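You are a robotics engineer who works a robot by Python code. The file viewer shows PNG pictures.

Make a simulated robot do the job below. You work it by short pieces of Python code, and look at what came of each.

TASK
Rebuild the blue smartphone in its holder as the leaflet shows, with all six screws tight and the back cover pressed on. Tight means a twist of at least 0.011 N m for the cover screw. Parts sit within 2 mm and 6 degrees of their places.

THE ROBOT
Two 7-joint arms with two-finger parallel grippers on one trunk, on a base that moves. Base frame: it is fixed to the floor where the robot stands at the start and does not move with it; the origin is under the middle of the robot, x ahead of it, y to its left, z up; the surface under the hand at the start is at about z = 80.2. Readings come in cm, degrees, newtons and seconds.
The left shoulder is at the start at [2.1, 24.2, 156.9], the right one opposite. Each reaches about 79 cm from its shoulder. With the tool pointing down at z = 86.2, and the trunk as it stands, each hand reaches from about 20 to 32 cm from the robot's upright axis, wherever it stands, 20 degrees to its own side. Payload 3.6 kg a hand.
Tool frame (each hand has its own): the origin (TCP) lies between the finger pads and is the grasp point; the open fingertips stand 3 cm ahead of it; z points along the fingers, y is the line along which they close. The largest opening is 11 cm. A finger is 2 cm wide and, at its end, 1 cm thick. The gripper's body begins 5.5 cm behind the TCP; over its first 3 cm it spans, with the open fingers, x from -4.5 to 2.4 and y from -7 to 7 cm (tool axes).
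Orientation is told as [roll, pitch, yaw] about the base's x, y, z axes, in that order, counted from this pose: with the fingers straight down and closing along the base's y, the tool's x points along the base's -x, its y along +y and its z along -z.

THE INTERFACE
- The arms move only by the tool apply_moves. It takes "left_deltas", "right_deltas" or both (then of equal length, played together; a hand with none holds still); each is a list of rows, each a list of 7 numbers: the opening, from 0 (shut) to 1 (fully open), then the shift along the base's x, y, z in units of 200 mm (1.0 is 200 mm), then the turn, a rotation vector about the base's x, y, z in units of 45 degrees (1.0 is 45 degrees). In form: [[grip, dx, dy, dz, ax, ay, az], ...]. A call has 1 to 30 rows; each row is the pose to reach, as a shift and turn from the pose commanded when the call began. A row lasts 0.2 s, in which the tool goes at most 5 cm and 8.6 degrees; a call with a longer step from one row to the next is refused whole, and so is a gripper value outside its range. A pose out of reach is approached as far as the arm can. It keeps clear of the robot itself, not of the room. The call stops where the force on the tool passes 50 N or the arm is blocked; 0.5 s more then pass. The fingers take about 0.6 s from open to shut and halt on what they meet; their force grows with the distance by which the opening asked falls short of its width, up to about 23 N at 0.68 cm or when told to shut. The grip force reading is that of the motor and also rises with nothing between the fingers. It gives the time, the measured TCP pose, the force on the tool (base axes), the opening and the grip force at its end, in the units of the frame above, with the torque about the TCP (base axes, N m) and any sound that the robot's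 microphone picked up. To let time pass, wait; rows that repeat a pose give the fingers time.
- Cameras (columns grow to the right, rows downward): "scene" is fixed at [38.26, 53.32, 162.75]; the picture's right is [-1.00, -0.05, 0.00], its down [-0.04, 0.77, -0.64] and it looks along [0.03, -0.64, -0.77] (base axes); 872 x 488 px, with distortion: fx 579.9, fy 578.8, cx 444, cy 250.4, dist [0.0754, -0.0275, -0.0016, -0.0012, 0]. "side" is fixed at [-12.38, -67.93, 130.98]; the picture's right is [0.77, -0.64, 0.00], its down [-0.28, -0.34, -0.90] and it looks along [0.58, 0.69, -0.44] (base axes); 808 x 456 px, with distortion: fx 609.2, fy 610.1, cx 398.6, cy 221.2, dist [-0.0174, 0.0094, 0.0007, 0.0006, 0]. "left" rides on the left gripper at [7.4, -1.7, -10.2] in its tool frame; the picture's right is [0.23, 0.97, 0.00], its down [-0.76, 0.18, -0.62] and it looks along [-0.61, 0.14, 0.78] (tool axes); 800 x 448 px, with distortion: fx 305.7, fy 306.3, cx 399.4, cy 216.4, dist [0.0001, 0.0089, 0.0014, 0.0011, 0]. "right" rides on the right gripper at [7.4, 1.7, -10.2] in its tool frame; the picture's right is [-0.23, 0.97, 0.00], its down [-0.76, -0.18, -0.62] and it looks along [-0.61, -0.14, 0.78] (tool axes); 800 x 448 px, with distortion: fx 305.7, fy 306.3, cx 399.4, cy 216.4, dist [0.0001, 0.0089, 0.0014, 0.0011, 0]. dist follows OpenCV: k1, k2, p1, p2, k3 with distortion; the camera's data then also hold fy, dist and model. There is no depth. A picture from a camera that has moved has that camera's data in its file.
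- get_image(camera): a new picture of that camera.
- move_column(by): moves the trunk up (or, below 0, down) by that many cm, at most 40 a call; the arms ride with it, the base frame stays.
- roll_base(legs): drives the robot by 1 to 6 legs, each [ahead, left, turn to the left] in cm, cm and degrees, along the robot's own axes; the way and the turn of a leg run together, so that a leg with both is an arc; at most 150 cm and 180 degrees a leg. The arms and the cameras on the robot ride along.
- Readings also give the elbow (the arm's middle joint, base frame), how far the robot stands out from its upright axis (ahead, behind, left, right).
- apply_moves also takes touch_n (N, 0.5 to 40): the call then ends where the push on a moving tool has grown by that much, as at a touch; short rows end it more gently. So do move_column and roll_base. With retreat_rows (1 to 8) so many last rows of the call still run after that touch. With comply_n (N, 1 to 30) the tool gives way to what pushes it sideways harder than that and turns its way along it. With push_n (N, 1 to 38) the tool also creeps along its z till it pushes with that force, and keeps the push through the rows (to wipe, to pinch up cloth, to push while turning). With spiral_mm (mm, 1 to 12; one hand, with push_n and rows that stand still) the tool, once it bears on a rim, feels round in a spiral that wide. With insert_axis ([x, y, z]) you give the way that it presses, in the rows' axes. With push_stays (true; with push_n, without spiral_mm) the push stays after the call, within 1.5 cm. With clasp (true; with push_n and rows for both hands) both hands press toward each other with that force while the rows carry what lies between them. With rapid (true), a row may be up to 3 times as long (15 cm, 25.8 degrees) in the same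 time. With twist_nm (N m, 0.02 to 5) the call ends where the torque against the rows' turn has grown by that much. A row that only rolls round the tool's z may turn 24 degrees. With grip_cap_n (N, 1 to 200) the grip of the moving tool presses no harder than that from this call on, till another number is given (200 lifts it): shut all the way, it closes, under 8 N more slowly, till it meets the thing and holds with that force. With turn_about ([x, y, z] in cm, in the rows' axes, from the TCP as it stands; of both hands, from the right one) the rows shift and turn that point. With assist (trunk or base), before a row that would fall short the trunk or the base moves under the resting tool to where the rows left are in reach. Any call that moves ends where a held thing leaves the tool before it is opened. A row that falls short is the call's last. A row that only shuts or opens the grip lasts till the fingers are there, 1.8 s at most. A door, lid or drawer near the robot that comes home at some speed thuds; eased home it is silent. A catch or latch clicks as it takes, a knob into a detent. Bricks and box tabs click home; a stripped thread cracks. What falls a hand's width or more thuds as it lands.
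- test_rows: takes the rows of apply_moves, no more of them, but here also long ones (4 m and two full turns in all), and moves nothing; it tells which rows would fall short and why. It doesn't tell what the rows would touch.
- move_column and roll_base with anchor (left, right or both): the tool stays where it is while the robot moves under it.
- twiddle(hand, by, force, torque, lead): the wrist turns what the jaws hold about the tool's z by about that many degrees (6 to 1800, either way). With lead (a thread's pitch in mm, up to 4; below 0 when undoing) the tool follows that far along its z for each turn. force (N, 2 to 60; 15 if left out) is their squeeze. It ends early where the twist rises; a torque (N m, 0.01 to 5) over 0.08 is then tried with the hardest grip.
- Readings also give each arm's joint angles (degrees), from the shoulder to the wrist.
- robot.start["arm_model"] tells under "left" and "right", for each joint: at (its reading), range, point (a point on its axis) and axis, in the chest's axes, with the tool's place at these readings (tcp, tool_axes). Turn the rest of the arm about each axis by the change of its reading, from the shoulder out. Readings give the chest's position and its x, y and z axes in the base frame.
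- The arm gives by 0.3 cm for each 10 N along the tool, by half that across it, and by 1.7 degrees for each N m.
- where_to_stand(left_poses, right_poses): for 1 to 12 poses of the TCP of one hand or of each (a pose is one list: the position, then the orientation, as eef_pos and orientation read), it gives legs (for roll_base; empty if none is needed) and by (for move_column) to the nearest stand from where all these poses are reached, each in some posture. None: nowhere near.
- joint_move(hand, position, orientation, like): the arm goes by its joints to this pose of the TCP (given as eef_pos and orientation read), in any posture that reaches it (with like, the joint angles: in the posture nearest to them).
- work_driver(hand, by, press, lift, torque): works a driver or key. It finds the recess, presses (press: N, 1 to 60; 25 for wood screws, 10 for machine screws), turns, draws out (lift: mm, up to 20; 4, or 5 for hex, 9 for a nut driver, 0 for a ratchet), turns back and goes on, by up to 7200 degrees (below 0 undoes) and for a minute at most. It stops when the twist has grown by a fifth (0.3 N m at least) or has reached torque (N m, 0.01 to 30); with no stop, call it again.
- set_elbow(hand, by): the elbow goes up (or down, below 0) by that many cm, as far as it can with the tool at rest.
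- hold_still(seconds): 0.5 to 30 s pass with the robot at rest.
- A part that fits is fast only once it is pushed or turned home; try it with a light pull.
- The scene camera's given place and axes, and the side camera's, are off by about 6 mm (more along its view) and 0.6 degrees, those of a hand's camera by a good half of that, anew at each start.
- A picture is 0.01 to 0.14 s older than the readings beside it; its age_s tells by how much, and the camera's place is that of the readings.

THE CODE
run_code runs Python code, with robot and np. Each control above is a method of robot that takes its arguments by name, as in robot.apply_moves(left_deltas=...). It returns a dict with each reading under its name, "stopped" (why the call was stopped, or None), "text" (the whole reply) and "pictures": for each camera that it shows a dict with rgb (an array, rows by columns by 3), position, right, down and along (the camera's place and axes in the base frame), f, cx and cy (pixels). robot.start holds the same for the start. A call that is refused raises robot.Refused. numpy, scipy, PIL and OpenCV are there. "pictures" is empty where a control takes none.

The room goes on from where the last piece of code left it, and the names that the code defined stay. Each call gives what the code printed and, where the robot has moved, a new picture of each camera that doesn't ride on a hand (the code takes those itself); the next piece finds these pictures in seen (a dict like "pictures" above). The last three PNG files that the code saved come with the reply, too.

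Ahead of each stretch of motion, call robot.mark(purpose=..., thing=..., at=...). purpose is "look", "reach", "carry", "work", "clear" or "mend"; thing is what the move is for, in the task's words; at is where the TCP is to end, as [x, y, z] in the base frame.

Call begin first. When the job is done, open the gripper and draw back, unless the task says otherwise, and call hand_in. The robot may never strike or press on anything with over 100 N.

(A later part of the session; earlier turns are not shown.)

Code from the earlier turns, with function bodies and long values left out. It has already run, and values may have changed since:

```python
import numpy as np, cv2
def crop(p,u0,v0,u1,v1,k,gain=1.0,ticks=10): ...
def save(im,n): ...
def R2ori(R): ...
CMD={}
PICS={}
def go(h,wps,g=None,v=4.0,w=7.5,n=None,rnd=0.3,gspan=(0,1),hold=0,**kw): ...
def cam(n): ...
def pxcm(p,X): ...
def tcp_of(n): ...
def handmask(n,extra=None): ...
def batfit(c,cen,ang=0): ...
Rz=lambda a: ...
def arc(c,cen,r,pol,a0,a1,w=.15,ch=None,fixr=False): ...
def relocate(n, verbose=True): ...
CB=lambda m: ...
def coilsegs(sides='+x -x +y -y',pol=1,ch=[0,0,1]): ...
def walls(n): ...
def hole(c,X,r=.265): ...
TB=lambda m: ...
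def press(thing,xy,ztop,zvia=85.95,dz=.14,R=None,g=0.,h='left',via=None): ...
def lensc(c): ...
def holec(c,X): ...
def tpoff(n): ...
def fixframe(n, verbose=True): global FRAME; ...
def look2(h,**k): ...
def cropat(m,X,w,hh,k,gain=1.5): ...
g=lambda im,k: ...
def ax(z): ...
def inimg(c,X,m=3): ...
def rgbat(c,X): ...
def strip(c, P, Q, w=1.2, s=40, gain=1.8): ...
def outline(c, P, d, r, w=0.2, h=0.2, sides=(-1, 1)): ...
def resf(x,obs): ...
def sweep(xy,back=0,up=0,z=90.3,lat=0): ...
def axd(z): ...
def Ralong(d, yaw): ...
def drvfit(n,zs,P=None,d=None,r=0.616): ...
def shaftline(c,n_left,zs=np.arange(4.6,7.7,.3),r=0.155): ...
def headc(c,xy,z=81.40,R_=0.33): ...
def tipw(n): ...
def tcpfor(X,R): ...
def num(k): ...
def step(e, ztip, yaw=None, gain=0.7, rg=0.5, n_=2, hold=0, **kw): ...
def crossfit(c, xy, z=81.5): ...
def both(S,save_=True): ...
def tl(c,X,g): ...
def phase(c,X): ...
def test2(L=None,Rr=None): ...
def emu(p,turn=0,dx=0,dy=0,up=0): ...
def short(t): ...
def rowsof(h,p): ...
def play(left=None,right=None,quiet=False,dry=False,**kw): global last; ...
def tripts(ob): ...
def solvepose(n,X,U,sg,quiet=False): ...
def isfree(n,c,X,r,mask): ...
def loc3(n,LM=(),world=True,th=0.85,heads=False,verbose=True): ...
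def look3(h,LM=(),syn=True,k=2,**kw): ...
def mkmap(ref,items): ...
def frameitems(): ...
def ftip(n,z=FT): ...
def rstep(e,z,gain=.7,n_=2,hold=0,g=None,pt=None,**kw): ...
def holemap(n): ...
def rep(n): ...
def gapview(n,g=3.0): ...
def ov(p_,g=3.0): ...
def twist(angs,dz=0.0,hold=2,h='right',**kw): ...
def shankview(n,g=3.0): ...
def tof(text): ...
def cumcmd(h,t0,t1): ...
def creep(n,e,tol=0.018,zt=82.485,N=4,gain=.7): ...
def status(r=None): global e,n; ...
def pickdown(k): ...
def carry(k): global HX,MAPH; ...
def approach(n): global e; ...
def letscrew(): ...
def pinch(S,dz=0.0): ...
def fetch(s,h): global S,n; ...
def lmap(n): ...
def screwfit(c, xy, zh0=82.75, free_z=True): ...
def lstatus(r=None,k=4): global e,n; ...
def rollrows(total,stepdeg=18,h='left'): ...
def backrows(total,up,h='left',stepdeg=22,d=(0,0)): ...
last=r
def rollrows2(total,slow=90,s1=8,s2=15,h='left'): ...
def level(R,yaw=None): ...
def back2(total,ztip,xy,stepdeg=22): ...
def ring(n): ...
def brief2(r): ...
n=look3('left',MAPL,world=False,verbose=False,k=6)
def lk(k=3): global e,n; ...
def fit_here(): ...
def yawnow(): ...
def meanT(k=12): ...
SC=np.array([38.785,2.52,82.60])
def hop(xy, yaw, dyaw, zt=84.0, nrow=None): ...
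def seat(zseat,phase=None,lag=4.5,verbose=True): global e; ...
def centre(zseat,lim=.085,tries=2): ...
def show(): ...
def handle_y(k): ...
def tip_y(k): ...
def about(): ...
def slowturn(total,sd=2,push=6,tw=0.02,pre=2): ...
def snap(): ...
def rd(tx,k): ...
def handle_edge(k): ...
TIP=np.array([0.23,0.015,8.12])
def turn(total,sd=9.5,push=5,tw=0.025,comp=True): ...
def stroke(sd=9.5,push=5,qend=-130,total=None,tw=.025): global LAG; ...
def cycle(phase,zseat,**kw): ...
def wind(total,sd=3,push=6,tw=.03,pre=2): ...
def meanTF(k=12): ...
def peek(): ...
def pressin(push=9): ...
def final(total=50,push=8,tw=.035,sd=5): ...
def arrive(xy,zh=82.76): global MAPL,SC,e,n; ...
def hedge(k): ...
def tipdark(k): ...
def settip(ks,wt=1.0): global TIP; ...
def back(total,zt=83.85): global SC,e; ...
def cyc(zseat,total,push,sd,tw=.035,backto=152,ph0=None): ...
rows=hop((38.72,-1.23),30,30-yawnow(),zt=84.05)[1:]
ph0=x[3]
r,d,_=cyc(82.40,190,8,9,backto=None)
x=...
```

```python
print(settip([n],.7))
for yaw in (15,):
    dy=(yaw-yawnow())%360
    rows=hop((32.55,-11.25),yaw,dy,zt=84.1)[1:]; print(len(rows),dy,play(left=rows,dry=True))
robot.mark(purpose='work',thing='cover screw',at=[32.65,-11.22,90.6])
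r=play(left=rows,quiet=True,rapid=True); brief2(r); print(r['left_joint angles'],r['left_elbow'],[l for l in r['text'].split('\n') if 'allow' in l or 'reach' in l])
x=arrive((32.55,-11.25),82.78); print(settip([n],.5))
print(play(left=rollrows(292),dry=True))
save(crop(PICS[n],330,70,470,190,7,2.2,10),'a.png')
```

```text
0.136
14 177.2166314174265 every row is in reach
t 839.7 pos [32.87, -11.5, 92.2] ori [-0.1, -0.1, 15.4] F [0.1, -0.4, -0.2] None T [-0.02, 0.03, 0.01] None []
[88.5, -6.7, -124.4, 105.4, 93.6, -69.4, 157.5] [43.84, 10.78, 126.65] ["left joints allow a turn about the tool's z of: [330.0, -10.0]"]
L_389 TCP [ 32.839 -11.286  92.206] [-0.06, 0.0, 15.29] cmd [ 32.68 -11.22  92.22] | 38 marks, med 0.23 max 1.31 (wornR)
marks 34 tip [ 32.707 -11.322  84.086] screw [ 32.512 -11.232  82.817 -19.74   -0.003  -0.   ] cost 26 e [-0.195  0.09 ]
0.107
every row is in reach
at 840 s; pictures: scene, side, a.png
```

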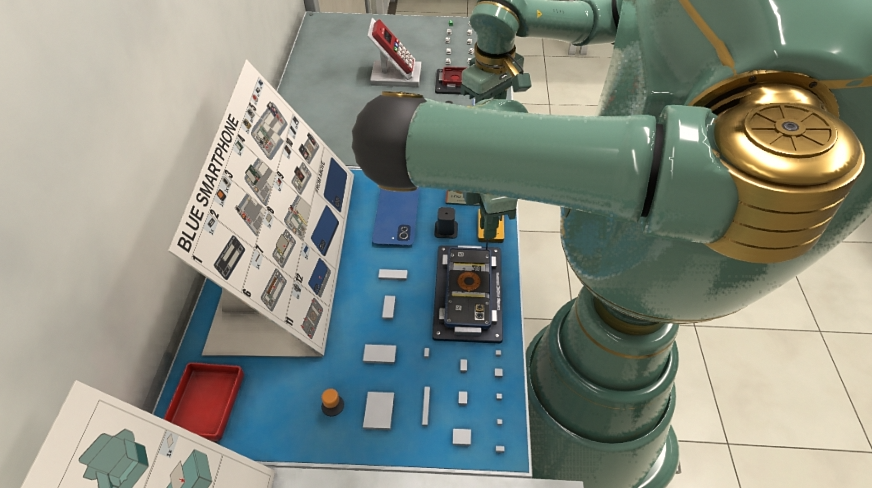

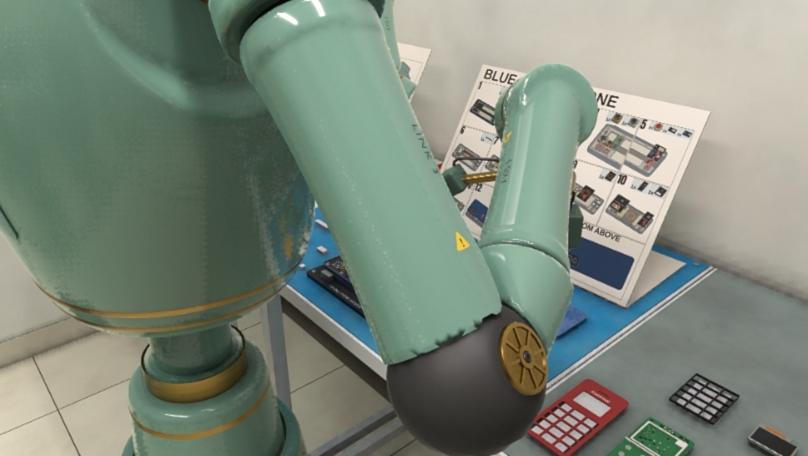

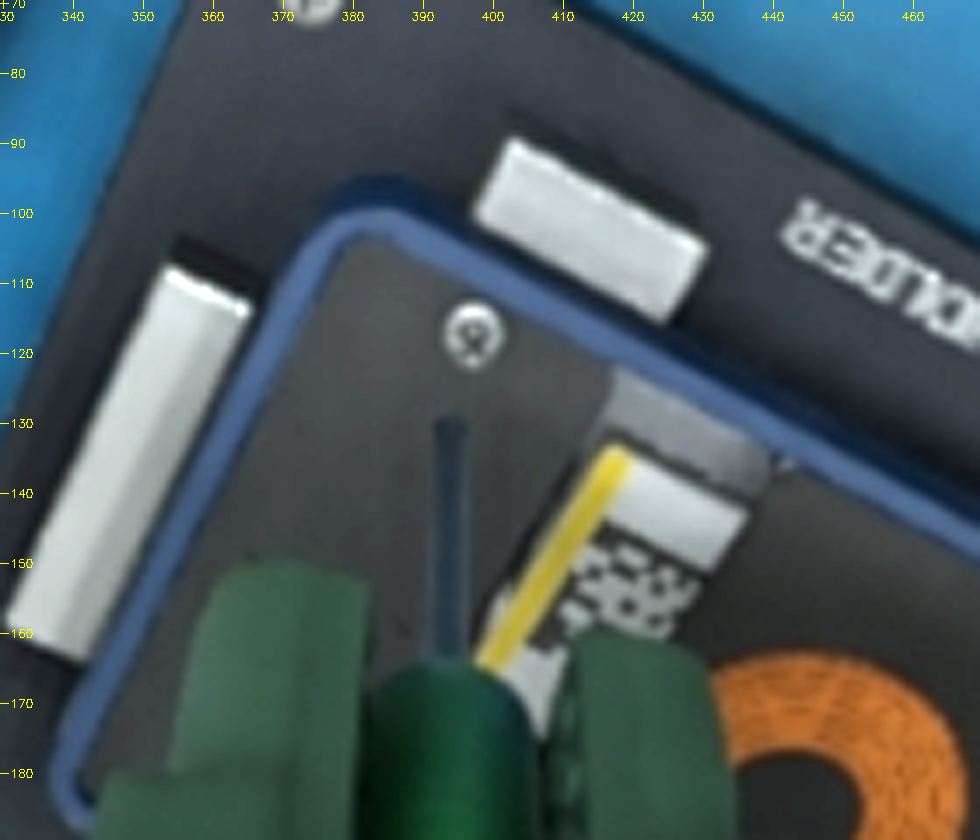

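```python
def tipend(k):
    I=PICS[k]['rgb'].astype(float); c=I[124:136,393:395].mean(1); bg=I[124:127,393:395].mean((0,1)); fg=I[132:136,393:395].mean((0,1))
    d=fg-bg; f=np.clip((c-bg)@d/(d@d),0,1); return 135.5-f.sum(), np.linalg.norm(d)
print([(k,np.round(tipend(k),2)) for k in('L_228','L_265',n)], hedge(n))
ye=tipend(n)[0]; y0=tipend('L_228')[0]; tx=.02+(y0-ye)/14.9; HREF=(hedge(n)[0],tx); print(tx)
def settip(ks,wt=1.0):
    global TIP
    h=np.mean([hedge(k)[0] for k in ks]); v=HREF[1]+(HREF[0]-h)*.12
    TIP=np.array([(1-wt)*TIP[0]+wt*v,.008,8.12]); return round(float(TIP[0]),3)
print(settip([n]))
IMS=[]; PH6=x[3]
r,d,x=cyc(82.57,292,5,15,ph0=x[3],backto=158)
if x is not None: r,d,x=cyc(82.53,292,6,15,ph0=x[3],backto=158)
show()
```

```text
[('L_228', array([129.82,  62.74])), ('L_265', array([128.84,  76.94])), ('L_389', array([129.06,  21.33]))] (np.float64(164.82023047105437), np.float64(0.10241613886934087))
0.07135588052671314
0.071
  seat: dy 0 e before [-0.05 -0.12] after [0.05 0.01] tip z 82.60 F [-0.4, -0.5, 2.6] ori [-0.2, -0.1, 15.2] q7 157.5
t 846.2 pos [32.44, -11.36, 90.53] ori [-0.1, -0.1, 83.0] F [-0.4, 1.6, 3.7] None T [0.05, 0.03, 0.0] None []
  turned 292 side force along tool x -1.5
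  end tip [ 32.46 -11.26  82.44] e [0.06 0.02]
  back: yaw 15.9 q7 158 tipx 0.05 tip [ 32.6  -11.31  83.72] screw [ 32.513 -11.242  82.793 -30.928] cost 20
  hand 292 (mod 90: 22), cross moved 11
  seat: dy 0 e before [0.12 0.  ] after [-0.07 -0.06] tip z 82.59 F [-0.7, -0.8, 0.4] ori [0.1, 0.2, 15.8] q7 157.3
  nudge -> e [0.01 0.05] z 82.47 [1.1, -0.7, 1.0]
t 860.5 pos [32.4, -11.25, 90.49] ori [-0.2, -0.1, 84.0] F [0.4, 1.6, 7.2] None T [0.12, 0.02, 0.02] None []
  turned 292 side force along tool x -1.6
  end tip [ 32.38 -11.09  82.37] e [ 0.13 -0.15]
  back: yaw 15.2 q7 157 tipx 0.04 tip [ 32.52 -11.27  83.65] screw [ 32.534 -11.244  82.711  21.515] cost 23
  hand 292 (mod 90: 22), cross moved 38
at 864 s; pictures: scene, side, a.png
```

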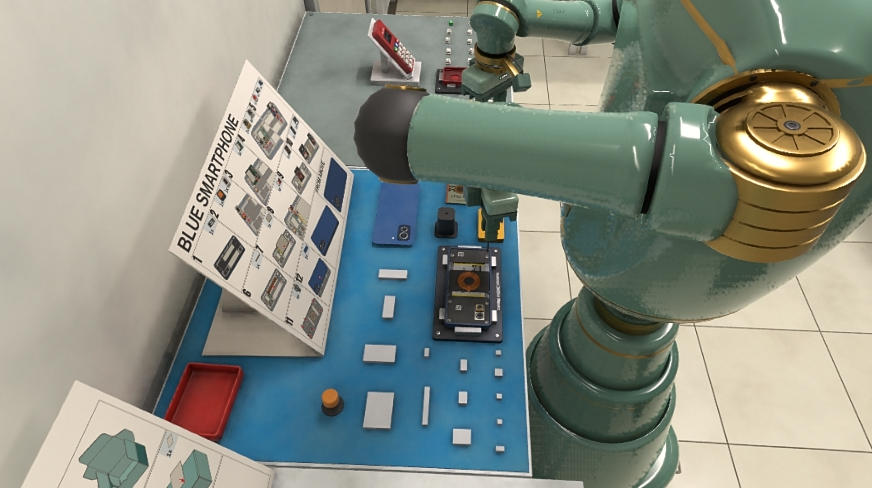

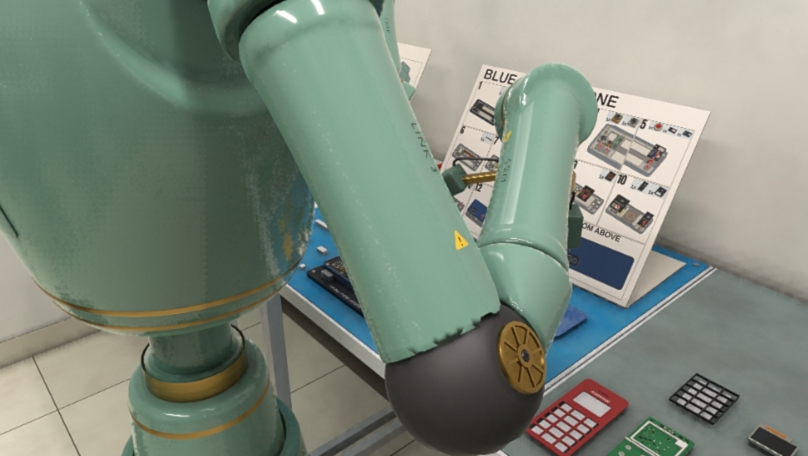

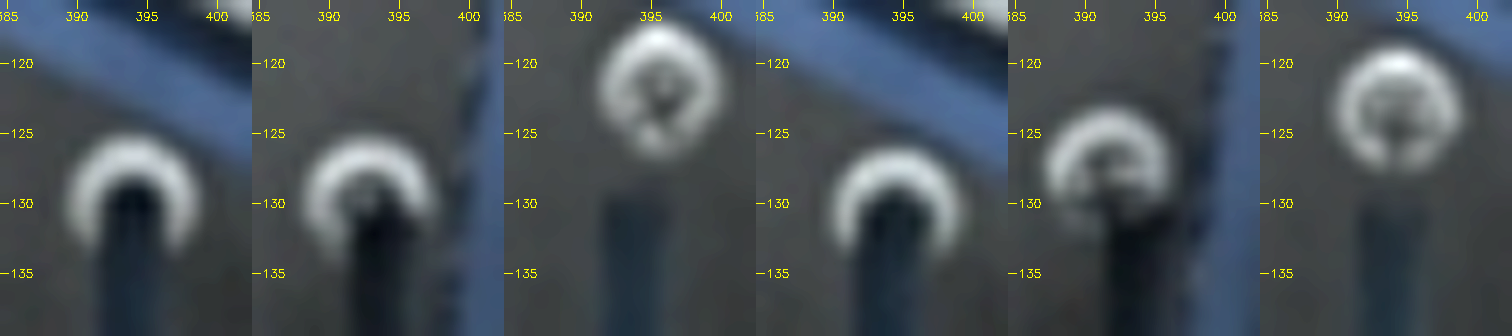

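```python
KEND=np.array([.08,0,0]); KLAT=np.array([0,.004,0])
IMS=[]
r,d,x=cyc(82.49,280,6,14,ph0=x[3],backto=158)
show()
```

```text
seat: dy 0 e before [-0.08  0.03] after [-0.03  0.04] tip z 82.47 F [-0.4, 1.0, 1.3] ori [0.0, -0.2, 15.2] q7 157.3
t 870.7 pos [32.59, -11.35, 90.57] ori [-0.1, -0.1, 95.4] F [-0.5, 0.2, 6.2] None T [0.02, 0.02, -0.03] None []
  turned 280 side force along tool x -0.3
  end tip [ 32.61 -11.27  82.4 ] e [-0.08  0.03]
  back: yaw 16.2 q7 158 tipx 0.03 tip [ 32.49 -11.14  83.56] screw [ 32.522 -11.26   82.768  16.128] cost 29
  hand 280 (mod 90: 10), cross moved 5
at 875 s; pictures: scene, side, a.png
```

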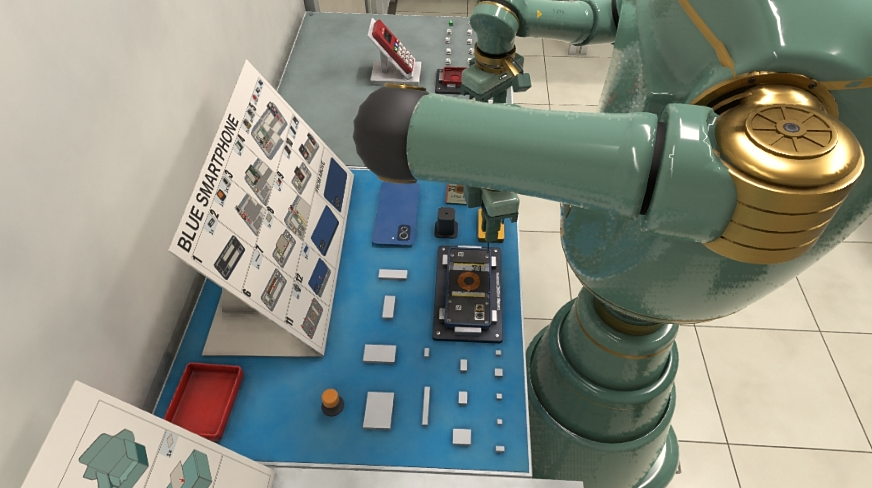

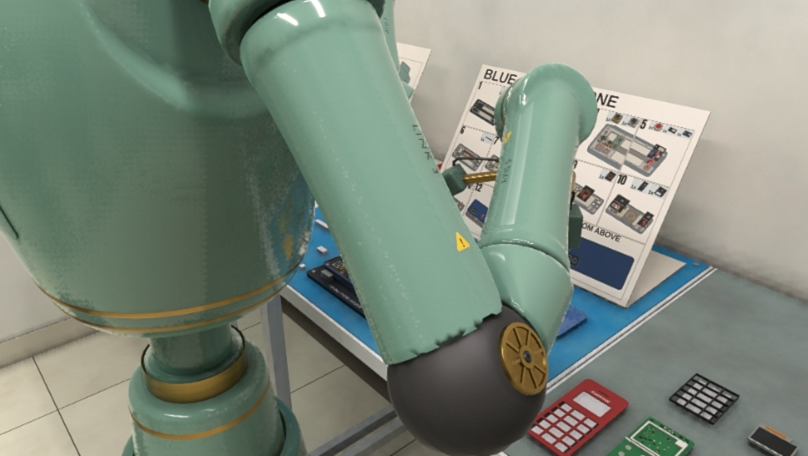

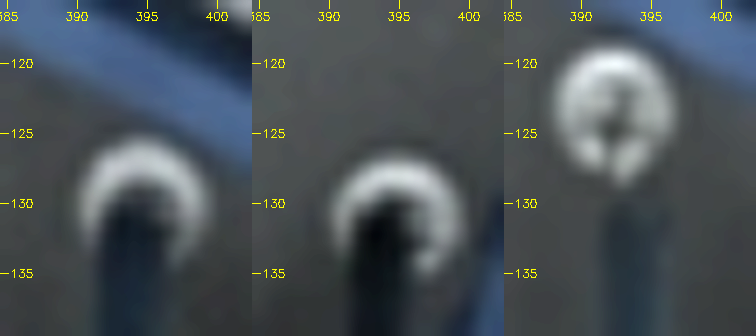

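```python
KEND=np.array([.035,0,0])
IMS=[]
r,d,x=cyc(82.46,290,6,14,ph0=x[3],backto=158)
if x is not None: r,d,x=cyc(82.43,290,6.5,14,ph0=x[3],backto=158)
show()
```

```text
seat: dy 0 e before [-0.05 -0.01] after [-0.01  0.02] tip z 82.50 F [0.4, -0.2, -0.2] ori [0.0, 0.1, 16.0] q7 158.0
t 881.2 pos [32.5, -11.33, 90.5] ori [0.0, -0.2, 86.4] F [-0.9, 0.8, 5.7] None T [0.12, 0.03, -0.01] None []
  turned 290 side force along tool x -0.8
  end tip [ 32.56 -11.32  82.4 ] e [-0.04  0.07]
  back: yaw 15.7 q7 158 tipx 0.02 tip [ 32.58 -11.24  83.6 ] screw [ 32.545 -11.259  82.686   4.434] cost 14
  hand 290 (mod 90: 20), cross moved 12
  seat: dy 0 e before [ 0.08 -0.07] after [-0.02 -0.03] tip z 82.43 F [0.4, 0.1, 0.1] ori [-0.2, 0.5, 15.7] q7 157.3
t 892.3 pos [32.6, -11.21, 90.43] ori [-0.1, 0.1, 86.1] F [-0.2, 0.6, 6.5] None T [0.05, -0.02, 0.01] None []
  turned 290 side force along tool x -0.6
  end tip [ 32.56 -11.24  82.37] e [-0.02 -0.01]
  back: yaw 15.6 q7 158 tipx 0.03 tip [ 32.49 -11.19  83.56] screw [ 32.533 -11.273  82.67   -2.284] cost 19
  hand 290 (mod 90: 20), cross moved 7
at 896 s; pictures: scene, side, a.png
```

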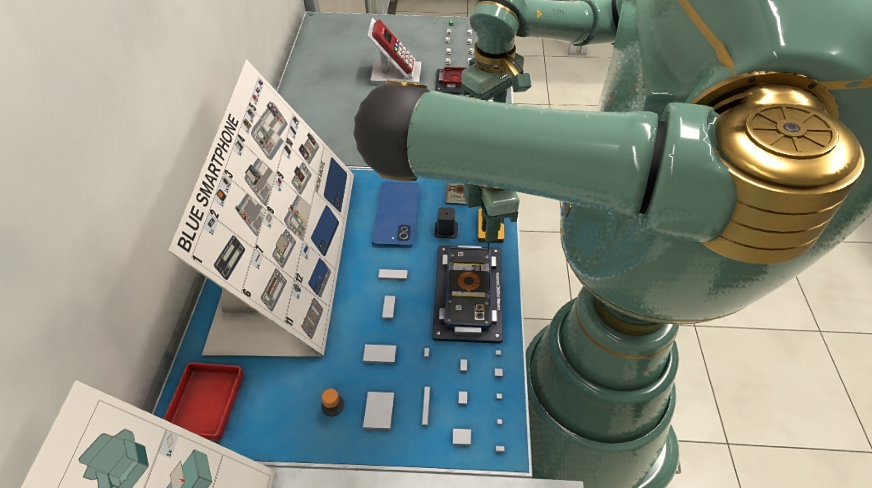

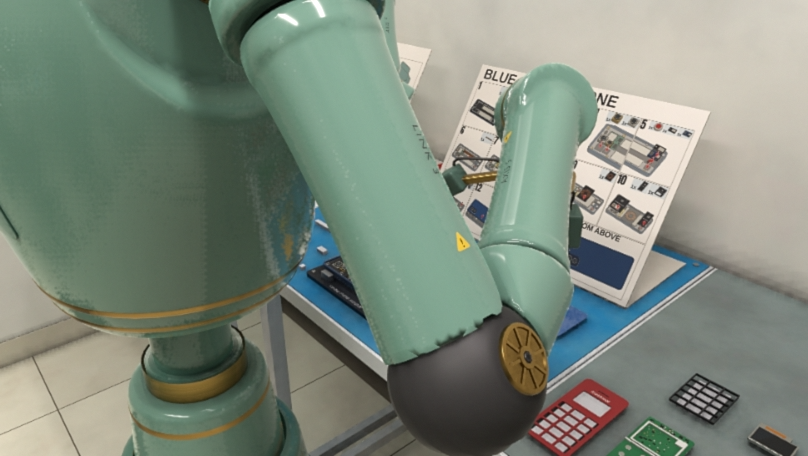

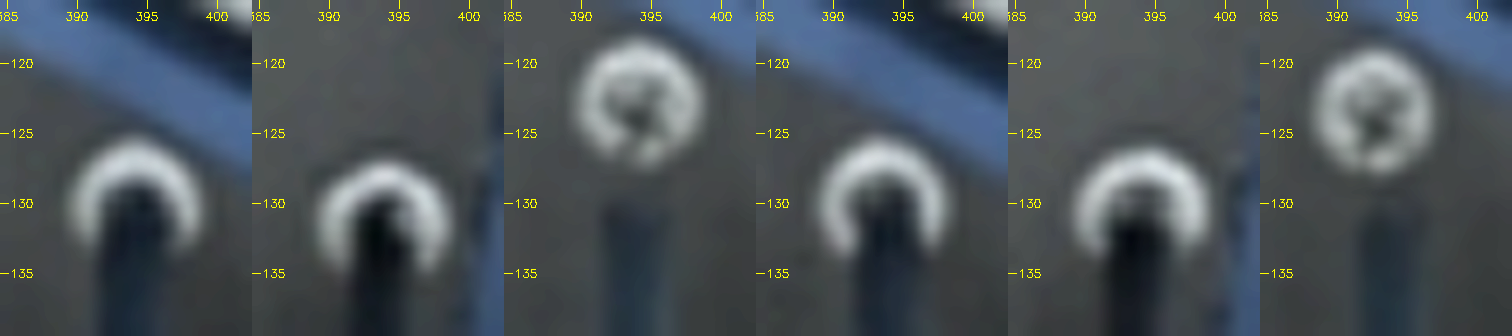

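```python
IMS=[]
ph0=x[3]
r,d,_=cyc(82.40,255,8,10,backto=None)
if r is not None: x=peek(); print('moved %.0f'%((ph0-x[3])%90),'start phase',PH6)
show()
```

```text
seat: dy 0 e before [-0.03 -0.02] after [-0.06  0.01] tip z 82.40 F [0.2, 1.5, -0.8] ori [-0.1, 0.1, 15.5] q7 157.1
t 905.1 pos [32.51, -11.38, 90.4] ori [-0.3, -0.1, 121.0] F [-0.4, -0.1, 6.8] None T [0.08, 0.03, -0.02] None []
  turned 254 side force along tool x -0.1
  end tip [ 32.53 -11.23  82.36] e [ 0.   -0.03]
  peek: tip [ 32.65 -11.37  83.37] yaw 121.0 screw [ 32.544 -11.266  82.633 -13.763] cost 44 lag 45
moved 11 start phase -19.74017956009427
at 906 s; pictures: scene, side, a.png
```

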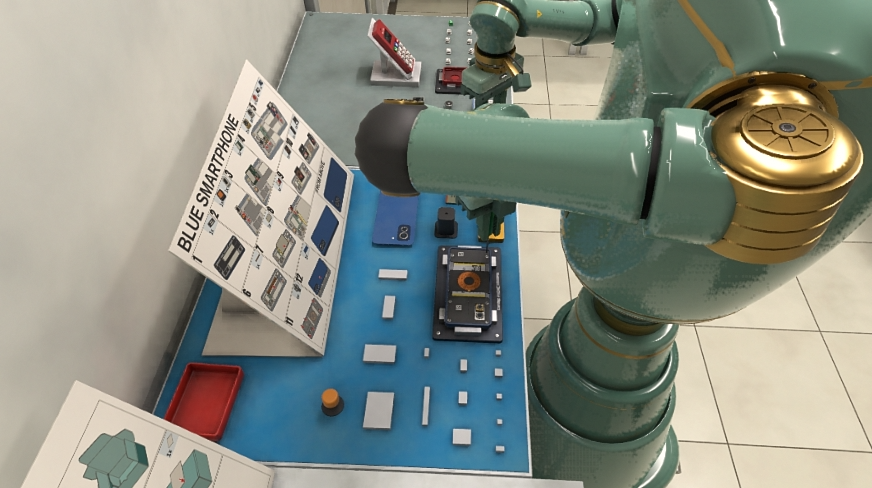

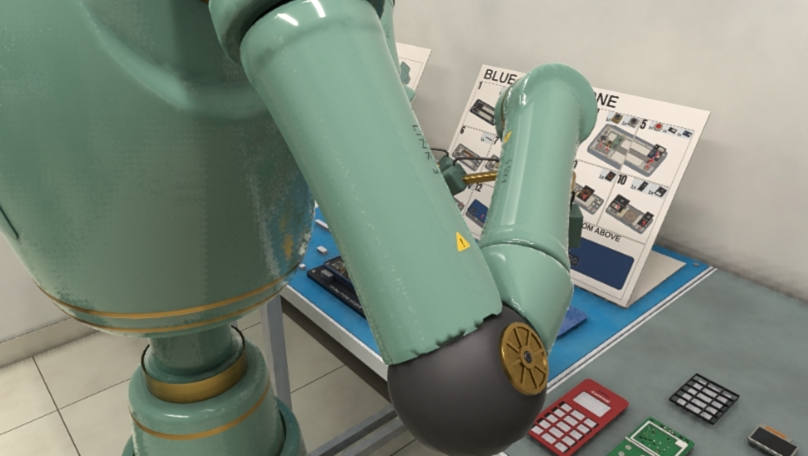

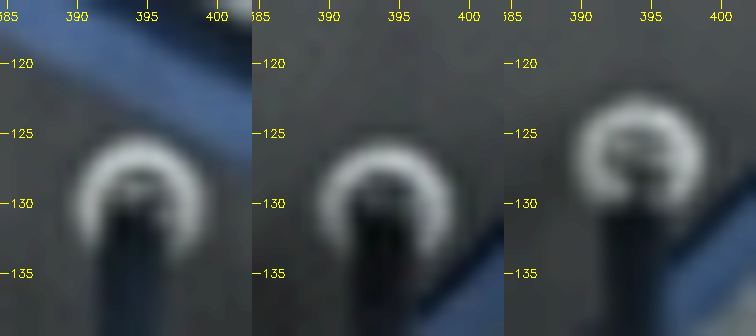

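```python
print(settip([n],.7))
yaw=27; dy=(yaw-yawnow())%360
rows=hop((38.68,-11.24),yaw,dy,zt=84.15)[1:]; print(len(rows),dy,play(left=rows,dry=True))
robot.mark(purpose='work',thing='cover screw',at=[38.75,-11.22,90.6])
r=play(left=rows,quiet=True,rapid=True); brief2(r); print(r['left_joint angles'],r['left_elbow'],[l for l in r['text'].split('\n') if 'allow' in l or 'reach' in l])
x=arrive((38.70,-11.24),82.78); print(settip([n],.5),tipend(n))
x_,cost,co,img=screwfit(cam(n),np.array([32.54,-11.26]),zh0=82.62); print('h6',x_.round(3),round(cost))
print(play(left=rollrows(292),dry=True))
save(crop(PICS[n],330,10,470,170,6,2.2,10),'a.png')
```

```text
0.066
19 266.139191870344 every row is in reach
t 910.2 pos [38.73, -11.21, 92.32] ori [0.2, 0.0, 26.8] F [0.4, -0.1, 0.0] None T [-0.02, 0.04, 0.01] None []
[94.2, -6.9, -128.9, 97.4, 101.3, -60.1, 153.8] [44.02, 10.65, 129.65] ["left joints allow a turn about the tool's z of: [330.0, -20.0]"]
L_415 TCP [ 38.693 -11.078  92.28 ] [0.27, -0.02, 26.74] cmd [ 38.74 -11.22  92.27] | 48 marks, med 0.26 max 1.28 (baty)
marks 39 tip [ 38.616 -11.065  84.16 ] screw [ 38.725 -11.29   82.781   4.98   -0.002  -0.001] cost 15 e [ 0.109 -0.225]
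0.034 (np.float64(129.10848225437311), np.float64(16.036037973542246))
h6 [ 32.532 -11.279  82.689  27.024   0.004  -0.002] 28
every row is in reach
at 910 s; pictures: scene, side, a.png
```

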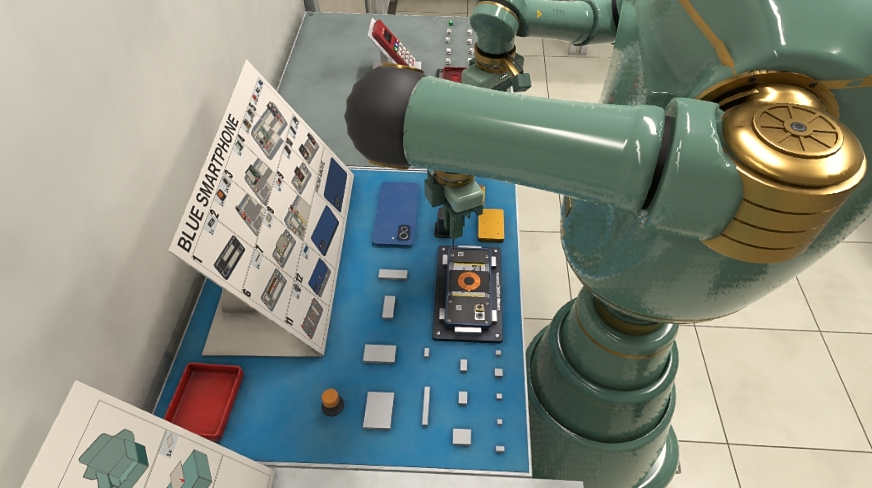

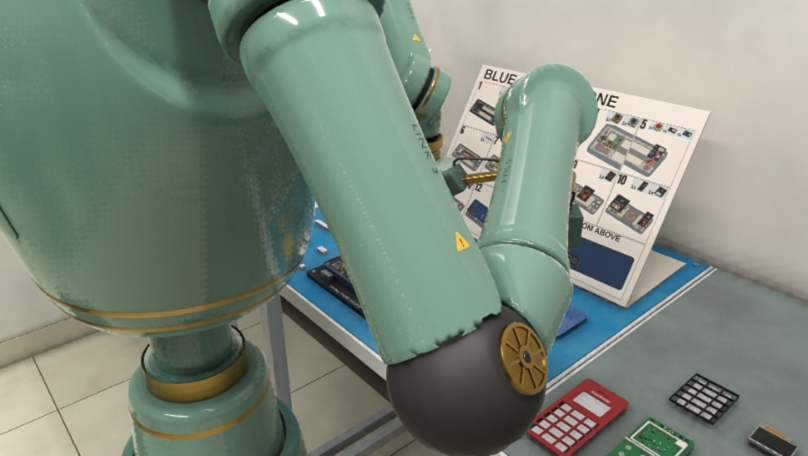

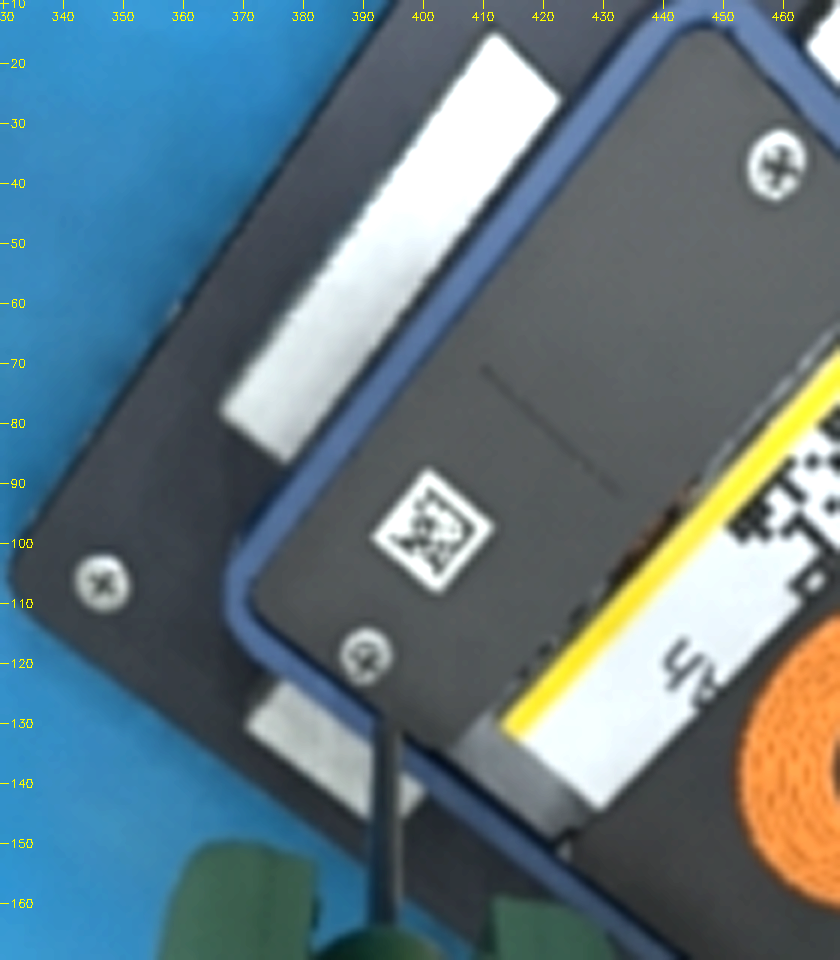

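```python
HP={'h1':(38.76,2.51),'h2':(32.57,2.55),'h3':(38.75,-1.23),'h4':(32.55,-1.2),'h5':(38.72,-11.28),'h6':(32.53,-11.27)}
def allscrews(k,keys=HP):
    c=cam(k); mask=handmask(k); out=[]
    for h in keys:
        X=np.r_[HP[h],82.5]
        try:
            if not isfree(k,c,X,.35,mask): continue
            x_,cost,co,img=screwfit(c,np.array(HP[h]),zh0=82.62); out.append((h,x_[:4].round(2).tolist(),round(cost),round(pxcm(c,X),1)))
        except Exception as ex: pass
    return out
for k in ['L_388','L_389','L_%d'%(int(n[2:])-1),n]:
    print(k,round(R2ori(tcp_of(k)[1])[2]),allscrews(k))
save(np.hstack([np.array(cropat(k,np.r_[HP[h],82.5],9,9,20,2.0)) for k,h in (('L_388','h3'),('L_389','h3'),(n,'h3'),(n,'h6'))]),'a.png')
```

```text
L_388 -162 [('h1', [38.79, 2.51, 82.6, 9.06], 76, np.float64(16.8)), ('h2', [32.62, 2.59, 82.65, 7.85], 19, np.float64(13.1)), ('h3', [38.77, -1.23, 82.6, 2.01], 37, np.float64(15.3)), ('h5', [38.71, -11.26, 82.64, -22.19], 13, np.float64(12.2))]
L_389 15 [('h1', [38.81, 2.51, 82.44, -34.52], 11, np.float64(9.3)), ('h2', [32.62, 2.58, 82.59, 10.26], 15, np.float64(11.3)), ('h4', [32.57, -1.16, 82.59, 8.85], 9, np.float64(12.1)), ('h6', [32.53, -11.22, 82.52, 34.23], 48, np.float64(14.9))]
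L_414 121 [('h1', [38.8, 2.5, 82.65, 19.28], 26, np.float64(11.8)), ('h2', [32.6, 2.53, 82.63, 8.39], 11, np.float64(10.0)), ('h3', [38.76, -1.23, 82.64, 7.06], 19, np.float64(13.2)), ('h4', [32.59, -1.19, 82.61, 13.18], 9, np.float64(11.1)), ('h5', [38.74, -11.27, 82.76, 2.65], 17, np.float64(18.7)), ('h6', [32.54, -11.27, 82.63, -13.83], 44, np.float64(15.0))]
L_415 27 [('h1', [38.77, 2.45, 82.65, 5.33], 20, np.float64(10.3)), ('h2', [32.58, 2.52, 82.62, 16.3], 28, np.float64(12.4)), ('h3', [38.75, -1.27, 82.66, 7.39], 22, np.float64(11.3)), ('h4', [32.56, -1.21, 82.59, 11.73], 12, np.float64(13.7)), ('h5', [38.73, -11.29, 82.77, 5.0], 16, np.float64(14.8)), ('h6', [32.53, -11.28, 82.69, 27.02], 28, np.float64(18.8))]
at 910 s; pictures: a.png
```

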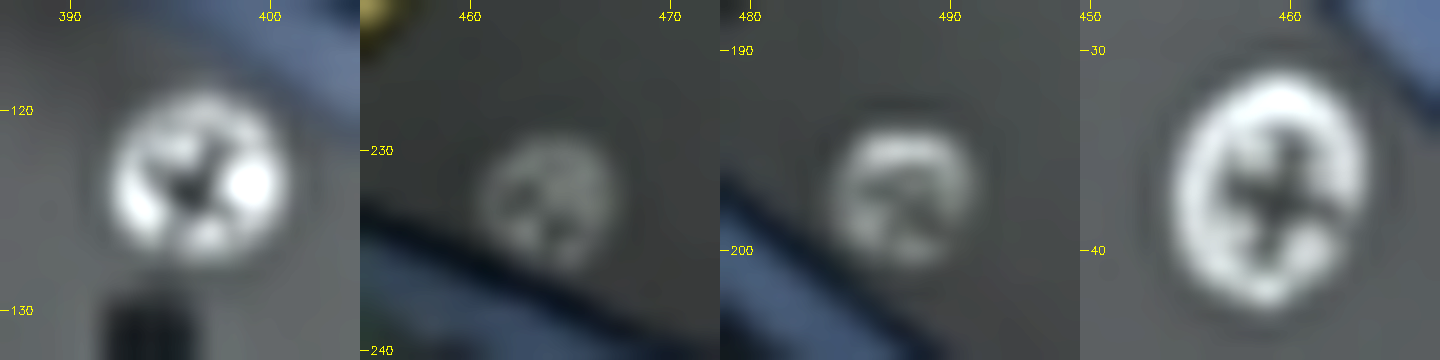

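```python
def peek(up=1.75):
    p,R=CMD['left']; r=go('left',[(p+[0,0,up],R)],n=3,quiet=True); t=lk(8); snap(); x,cost=fit_here()
    print('  peek: tip',t.round(2),'yaw',r['left_orientation'][2],'screw',x[:4].round(3),'cost %.0f'%cost,'lag %.0f'%((x[3]-yawnow())%90)); return x
KEND=np.array([.03,0,0])
IMS=[]; PH5=x[3]
r,d,x=cyc(82.56,290,5,15,ph0=x[3],backto=158)
if x is not None: r,d,x=cyc(82.52,292,6,15,ph0=x[3],backto=158)
if x is not None: r,d,x=cyc(82.49,292,6,15,ph0=x[3],backto=158)
show(); print(last['left_joint angles'])
```

```text
seat: dy 0 e before [ 0.1  -0.03] after [0.04 0.12] tip z 82.63 F [-0.1, -0.4, 3.1] ori [0.1, 0.0, 26.6] q7 152.8
  nudge -> e [-0.08  0.03] z 82.54 [0.3, -0.7, 1.8]
  nudge -> e [-0.04 -0.02] z 82.54 [0.7, -0.2, 2.5]
t 917.5 pos [38.87, -11.27, 90.51] ori [0.1, 0.1, 98.6] F [0.0, 0.7, 4.1] None T [0.01, 0.03, 0.0] None []
  turned 288 side force along tool x -0.7
  end tip [ 38.77 -11.23  82.46] e [-0.04 -0.06]
  back: yaw 29.4 q7 156 tipx 0.02 tip [ 38.77 -11.31  83.71] screw [ 38.719 -11.283  82.732  -0.396] cost 13
  hand 288 (mod 90: 18), cross moved 5
  seat: dy 0 e before [ 0.01 -0.09] after [0.04 0.03] tip z 82.60 F [-0.2, -1.1, 2.6] ori [-0.1, -0.3, 29.5] q7 157.0
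t 927.9 pos [38.66, -11.39, 90.67] ori [0.1, -0.1, 97.8] F [-0.6, -0.2, 6.2] None T [-0.03, -0.01, 0.01] None []
  turned 292 side force along tool x 0.1
  end tip [ 38.76 -11.3   82.4 ] e [-0.04  0.02]
  back: yaw 29.4 q7 156 tipx 0.05 tip [ 38.68 -11.36  83.69] screw [ 38.72  -11.281  82.697  -9.274] cost 15
  hand 292 (mod 90: 22), cross moved 9
  seat: dy 0 e before [0.11 0.02] after [ 0.07 -0.03] tip z 82.49 F [0.8, 0.6, 0.5] ori [-0.2, -0.2, 29.2] q7 156.5
t 939.8 pos [38.8, -11.2, 90.43] ori [-0.3, 0.2, 97.9] F [1.6, -0.6, 2.8] None T [-0.01, -0.13, 0.02] None []
  turned 291 side force along tool x 0.8
  end tip [ 38.89 -11.18  82.38] e [-0.17 -0.1 ]
  back: yaw 29.2 q7 156 tipx 0.09 tip [ 38.63 -11.36  83.65] screw [ 38.711 -11.28   82.687   6.891] cost 18
  hand 291 (mod 90: 21), cross moved 74
[93.8, -7.6, -129.4, 96.6, 101.0, -59.6, 156.2]
at 944 s; pictures: scene, side
```

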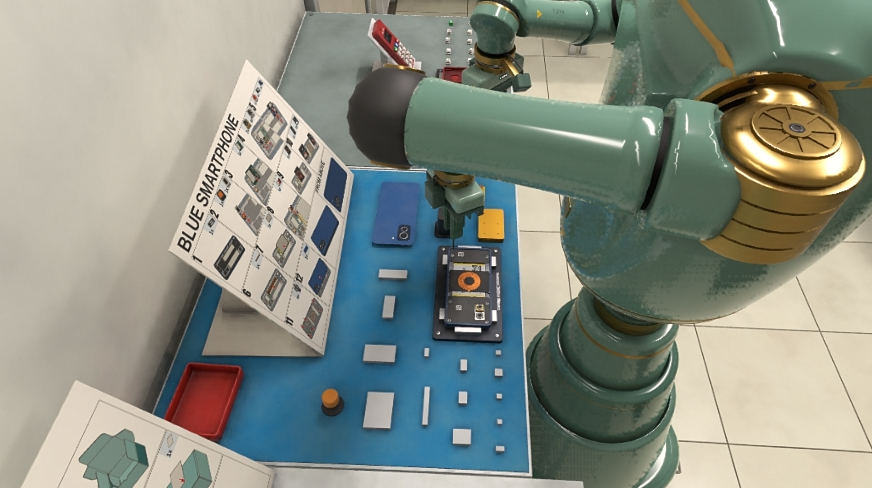

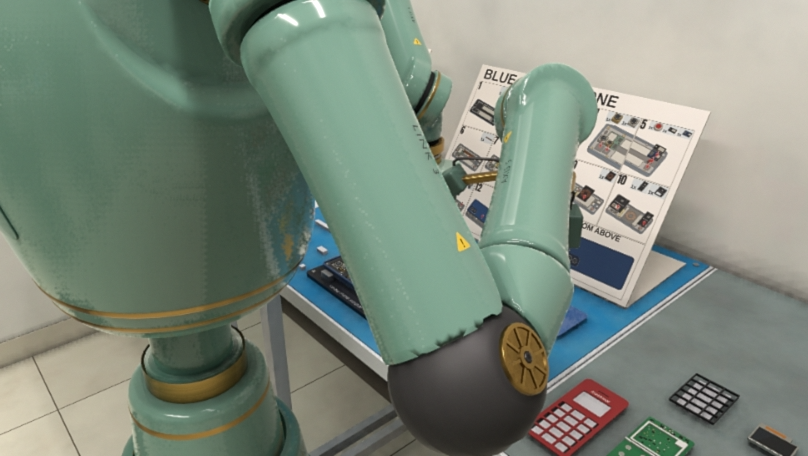

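```python
KEND=np.array([-.03,-.02,0])
IMS=[]
r,d,x=cyc(82.46,290,6,14,ph0=x[3],backto=158)
if x is not None: r,d,x=cyc(82.43,290,6.5,14,ph0=x[3],backto=158)
show(); print(last['left_joint angles'])
```

```text
seat: dy 0 e before [ 0.02 -0.01] after [-0.01  0.01] tip z 82.46 F [-1.1, -0.1, -0.7] ori [0.0, -0.1, 29.1] q7 155.9
t 950.3 pos [38.76, -11.34, 90.62] ori [0.0, -0.3, 99.4] F [-0.5, 0.4, 5.6] None T [0.07, 0.05, 0.02] None []
  turned 290 side force along tool x -0.5
  end tip [ 38.75 -11.25  82.38] e [-0.04 -0.03]
  back: yaw 28.9 q7 156 tipx 0.09 tip [ 38.62 -11.25  83.61] screw [ 38.717 -11.283  82.66   -1.133] cost 17
  hand 290 (mod 90: 20), cross moved 8
  seat: dy 0 e before [-0.01  0.11] after [ 0.08 -0.03] tip z 82.48 F [-0.9, 0.2, -0.2] ori [-0.1, 0.3, 28.9] q7 155.3
  nudge -> e [ 0.03 -0.03] z 82.44 [-1.6, -0.2, 0.7]
t 961.5 pos [38.7, -11.17, 90.49] ori [-0.2, -0.1, 99.5] F [0.7, 1.6, 6.9] None T [0.1, -0.08, 0.0] None []
  turned 289 side force along tool x -1.5
  end tip [ 38.74 -11.22  82.33] e [-0.03 -0.06]
  back: yaw 28.7 q7 155 tipx 0.10 tip [ 38.61 -11.22  83.56] screw [ 38.738 -11.28   82.627 -12.824] cost 32
  hand 289 (mod 90: 19), cross moved 12
[93.4, -7.2, -129.6, 96.4, 100.9, -59.0, 154.8]
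at 965 s; pictures: scene, side, a.png
```

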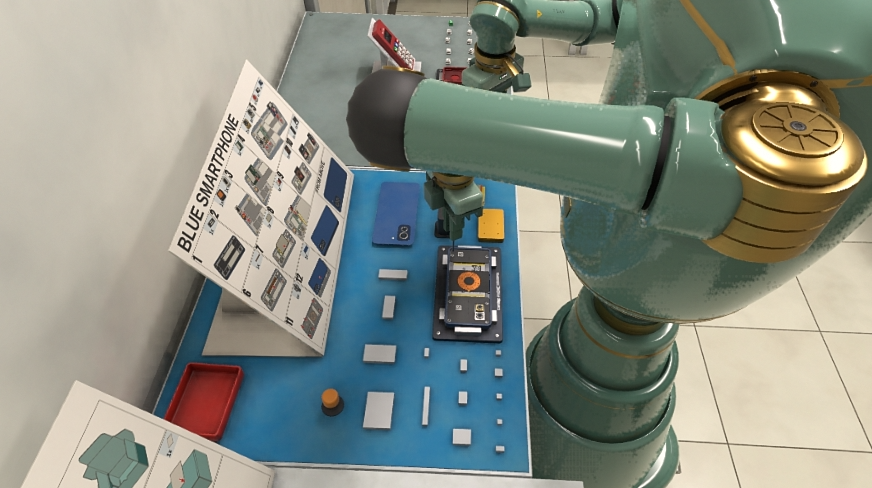

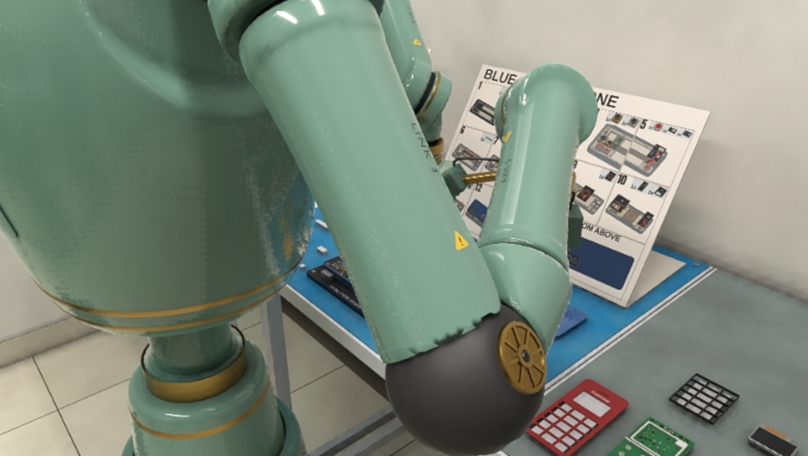

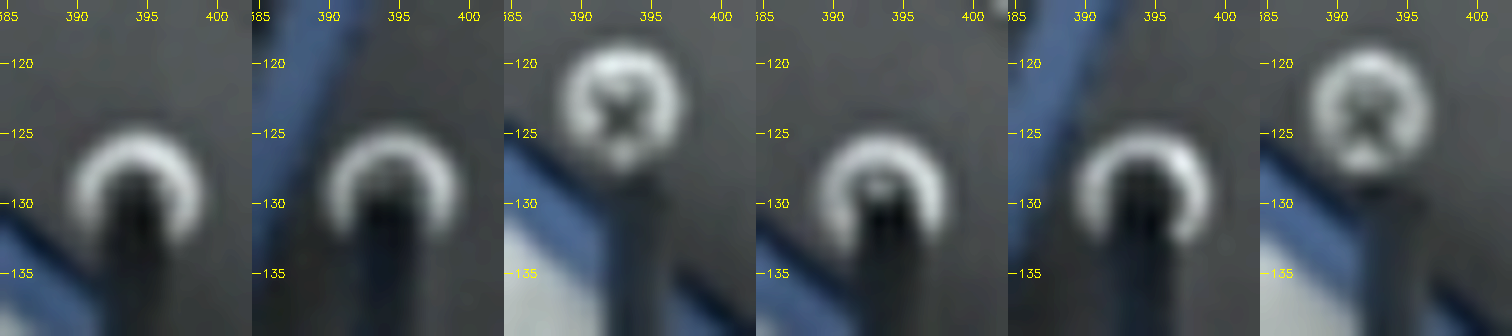

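```python
IMS=[]
ph0=x[3]
r,d,_=cyc(82.39,215,8,9,backto=None)
if r is not None: x=peek(); print('moved %.0f'%((ph0-x[3])%90),'start phase',PH5); print(allscrews(n))
show()
```

```text
seat: dy 0 e before [-0.04 -0.04] after [ 0.06 -0.04] tip z 82.39 F [0.1, 0.8, 0.9] ori [0.0, 0.0, 28.7] q7 155.5
t 975.8 pos [38.54, -11.32, 90.44] ori [0.0, 0.0, 173.9] F [0.6, -0.9, 9.2] None T [0.01, 0.01, 0.01] None []
  turned 215 side force along tool x 0.7
  end tip [ 38.7  -11.31  82.34] e [0.03 0.03]
  peek: tip [ 38.71 -11.32  83.87] yaw 173.8 screw [ 38.725 -11.307  82.606   3.868] cost 38 lag 10
moved 73 start phase 4.9799095315886674
[('h1', [38.79, 2.49, 82.64, 8.51], 47, np.float64(16.5)), ('h2', [32.6, 2.54, 82.63, 19.41], 21, np.float64(12.4)), ('h3', [38.74, -1.25, 82.59, 8.85], 31, np.float64(16.0)), ('h4', [32.55, -1.21, 82.59, 8.2], 4, np.float64(12.1)), ('h5', [38.72, -11.31, 82.61, 3.87], 40, np.float64(15.0))]
at 977 s; pictures: scene, side, a.png
```

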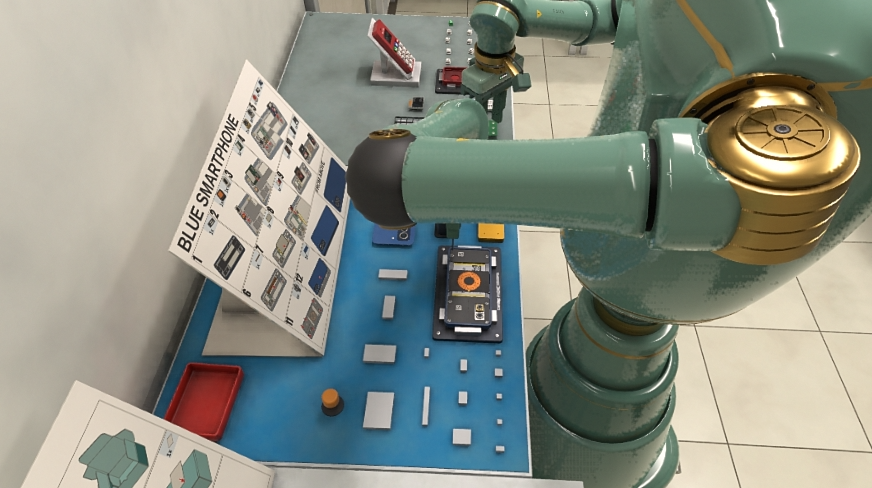

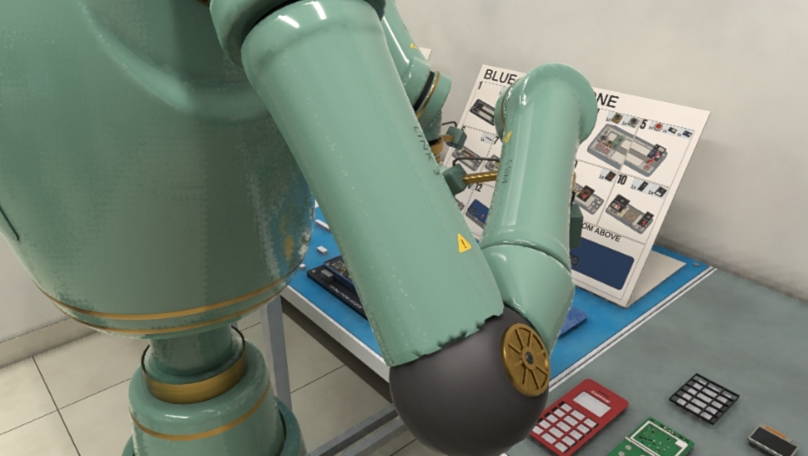

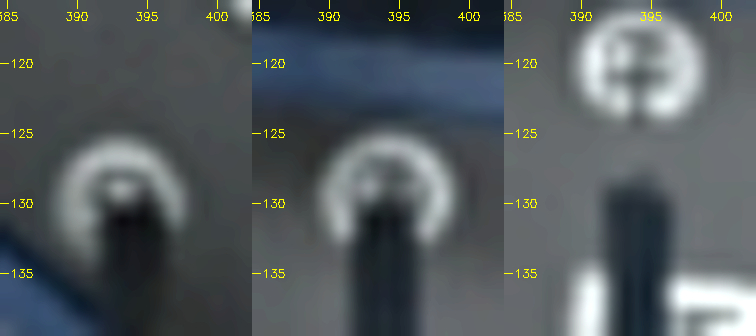

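```python
print(settip([n],.7),tipend(n))
yaw=-45; dy=(yaw-yawnow())%360
rows=hop((32.53,-11.28),yaw,dy,zt=83.9)[2:]; print(len(rows),dy,play(left=rows,dry=True))
robot.mark(purpose='work',thing='cover screw',at=[32.6,-11.3,90.5])
r=play(left=rows,quiet=True,rapid=True); brief2(r); print(r['left_joint angles'])
x=arrive((32.53,-11.28),82.64); print(settip([n],.5),tipend(n))
KEND=np.array([.035,0,0]); IMS=[]; snap(); ph0=x[3]
r,d,_=cyc(82.40,165,8,8,backto=None)
if r is not None: x=peek(); print('moved %.0f'%((ph0-x[3])%90),'start phase',PH6); print(allscrews(n))
show()
```

```text
0.102 (np.float64(128.67022393381828), np.float64(52.332321513573234))
11 141.21255056502523 every row is in reach
t 979.3 pos [32.61, -11.32, 91.99] ori [0.1, 0.1, -44.9] F [0.0, 0.0, -0.3] None T [0.02, -0.02, -0.01] None []
[89.7, -7.9, -125.6, 105.4, 93.8, -67.7, 97.5]
L_443 TCP [ 32.603 -11.26   91.906] [0.13, 0.15, -44.93] cmd [ 32.6  -11.36  92.02] | 30 marks, med 0.27 max 1.16 (mc5)
marks 26 tip [ 32.534 -11.154  83.786] screw [ 32.521 -11.269  82.637  33.048   0.007   0.014] cost 20 e [-0.014 -0.115]
0.11 (np.float64(126.30459484031098), np.float64(54.89393181399926))
  seat: dy 0 e before [ 0.03 -0.07] after [-0.    0.03] tip z 82.38 F [0.6, 0.1, -0.2] ori [0.1, 0.0, -45.1] q7 96.8
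t 987.1 pos [32.25, -11.23, 90.56] ori [0.2, 0.2, 150.2] F [0.1, -0.7, 6.1] None T [-0.03, 0.01, -0.03] None []
  turned 165 side force along tool x 0.5
  end tip [ 32.5  -11.25  82.35] e [ 0.02 -0.02]
  peek: tip [ 32.54 -11.19  83.89] yaw 150.2 screw [ 32.535 -11.261  82.629 -25.042] cost 12 lag 5
moved 58 start phase -19.74017956009427
[('h1', [38.8, 2.49, 82.65, 12.29], 61, np.float64(16.9)), ('h2', [32.61, 2.54, 82.6, 19.87], 15, np.float64(12.7)), ('h3', [38.76, -1.26, 82.66, 2.71], 28, np.float64(17.6)), ('h4', [32.58, -1.19, 82.59, 12.28], 15, np.float64(13.2)), ('h6', [32.53, -11.26, 82.63, -25.09], 13, np.float64(15.0))]
at 988 s; pictures: scene, side, a.png
```

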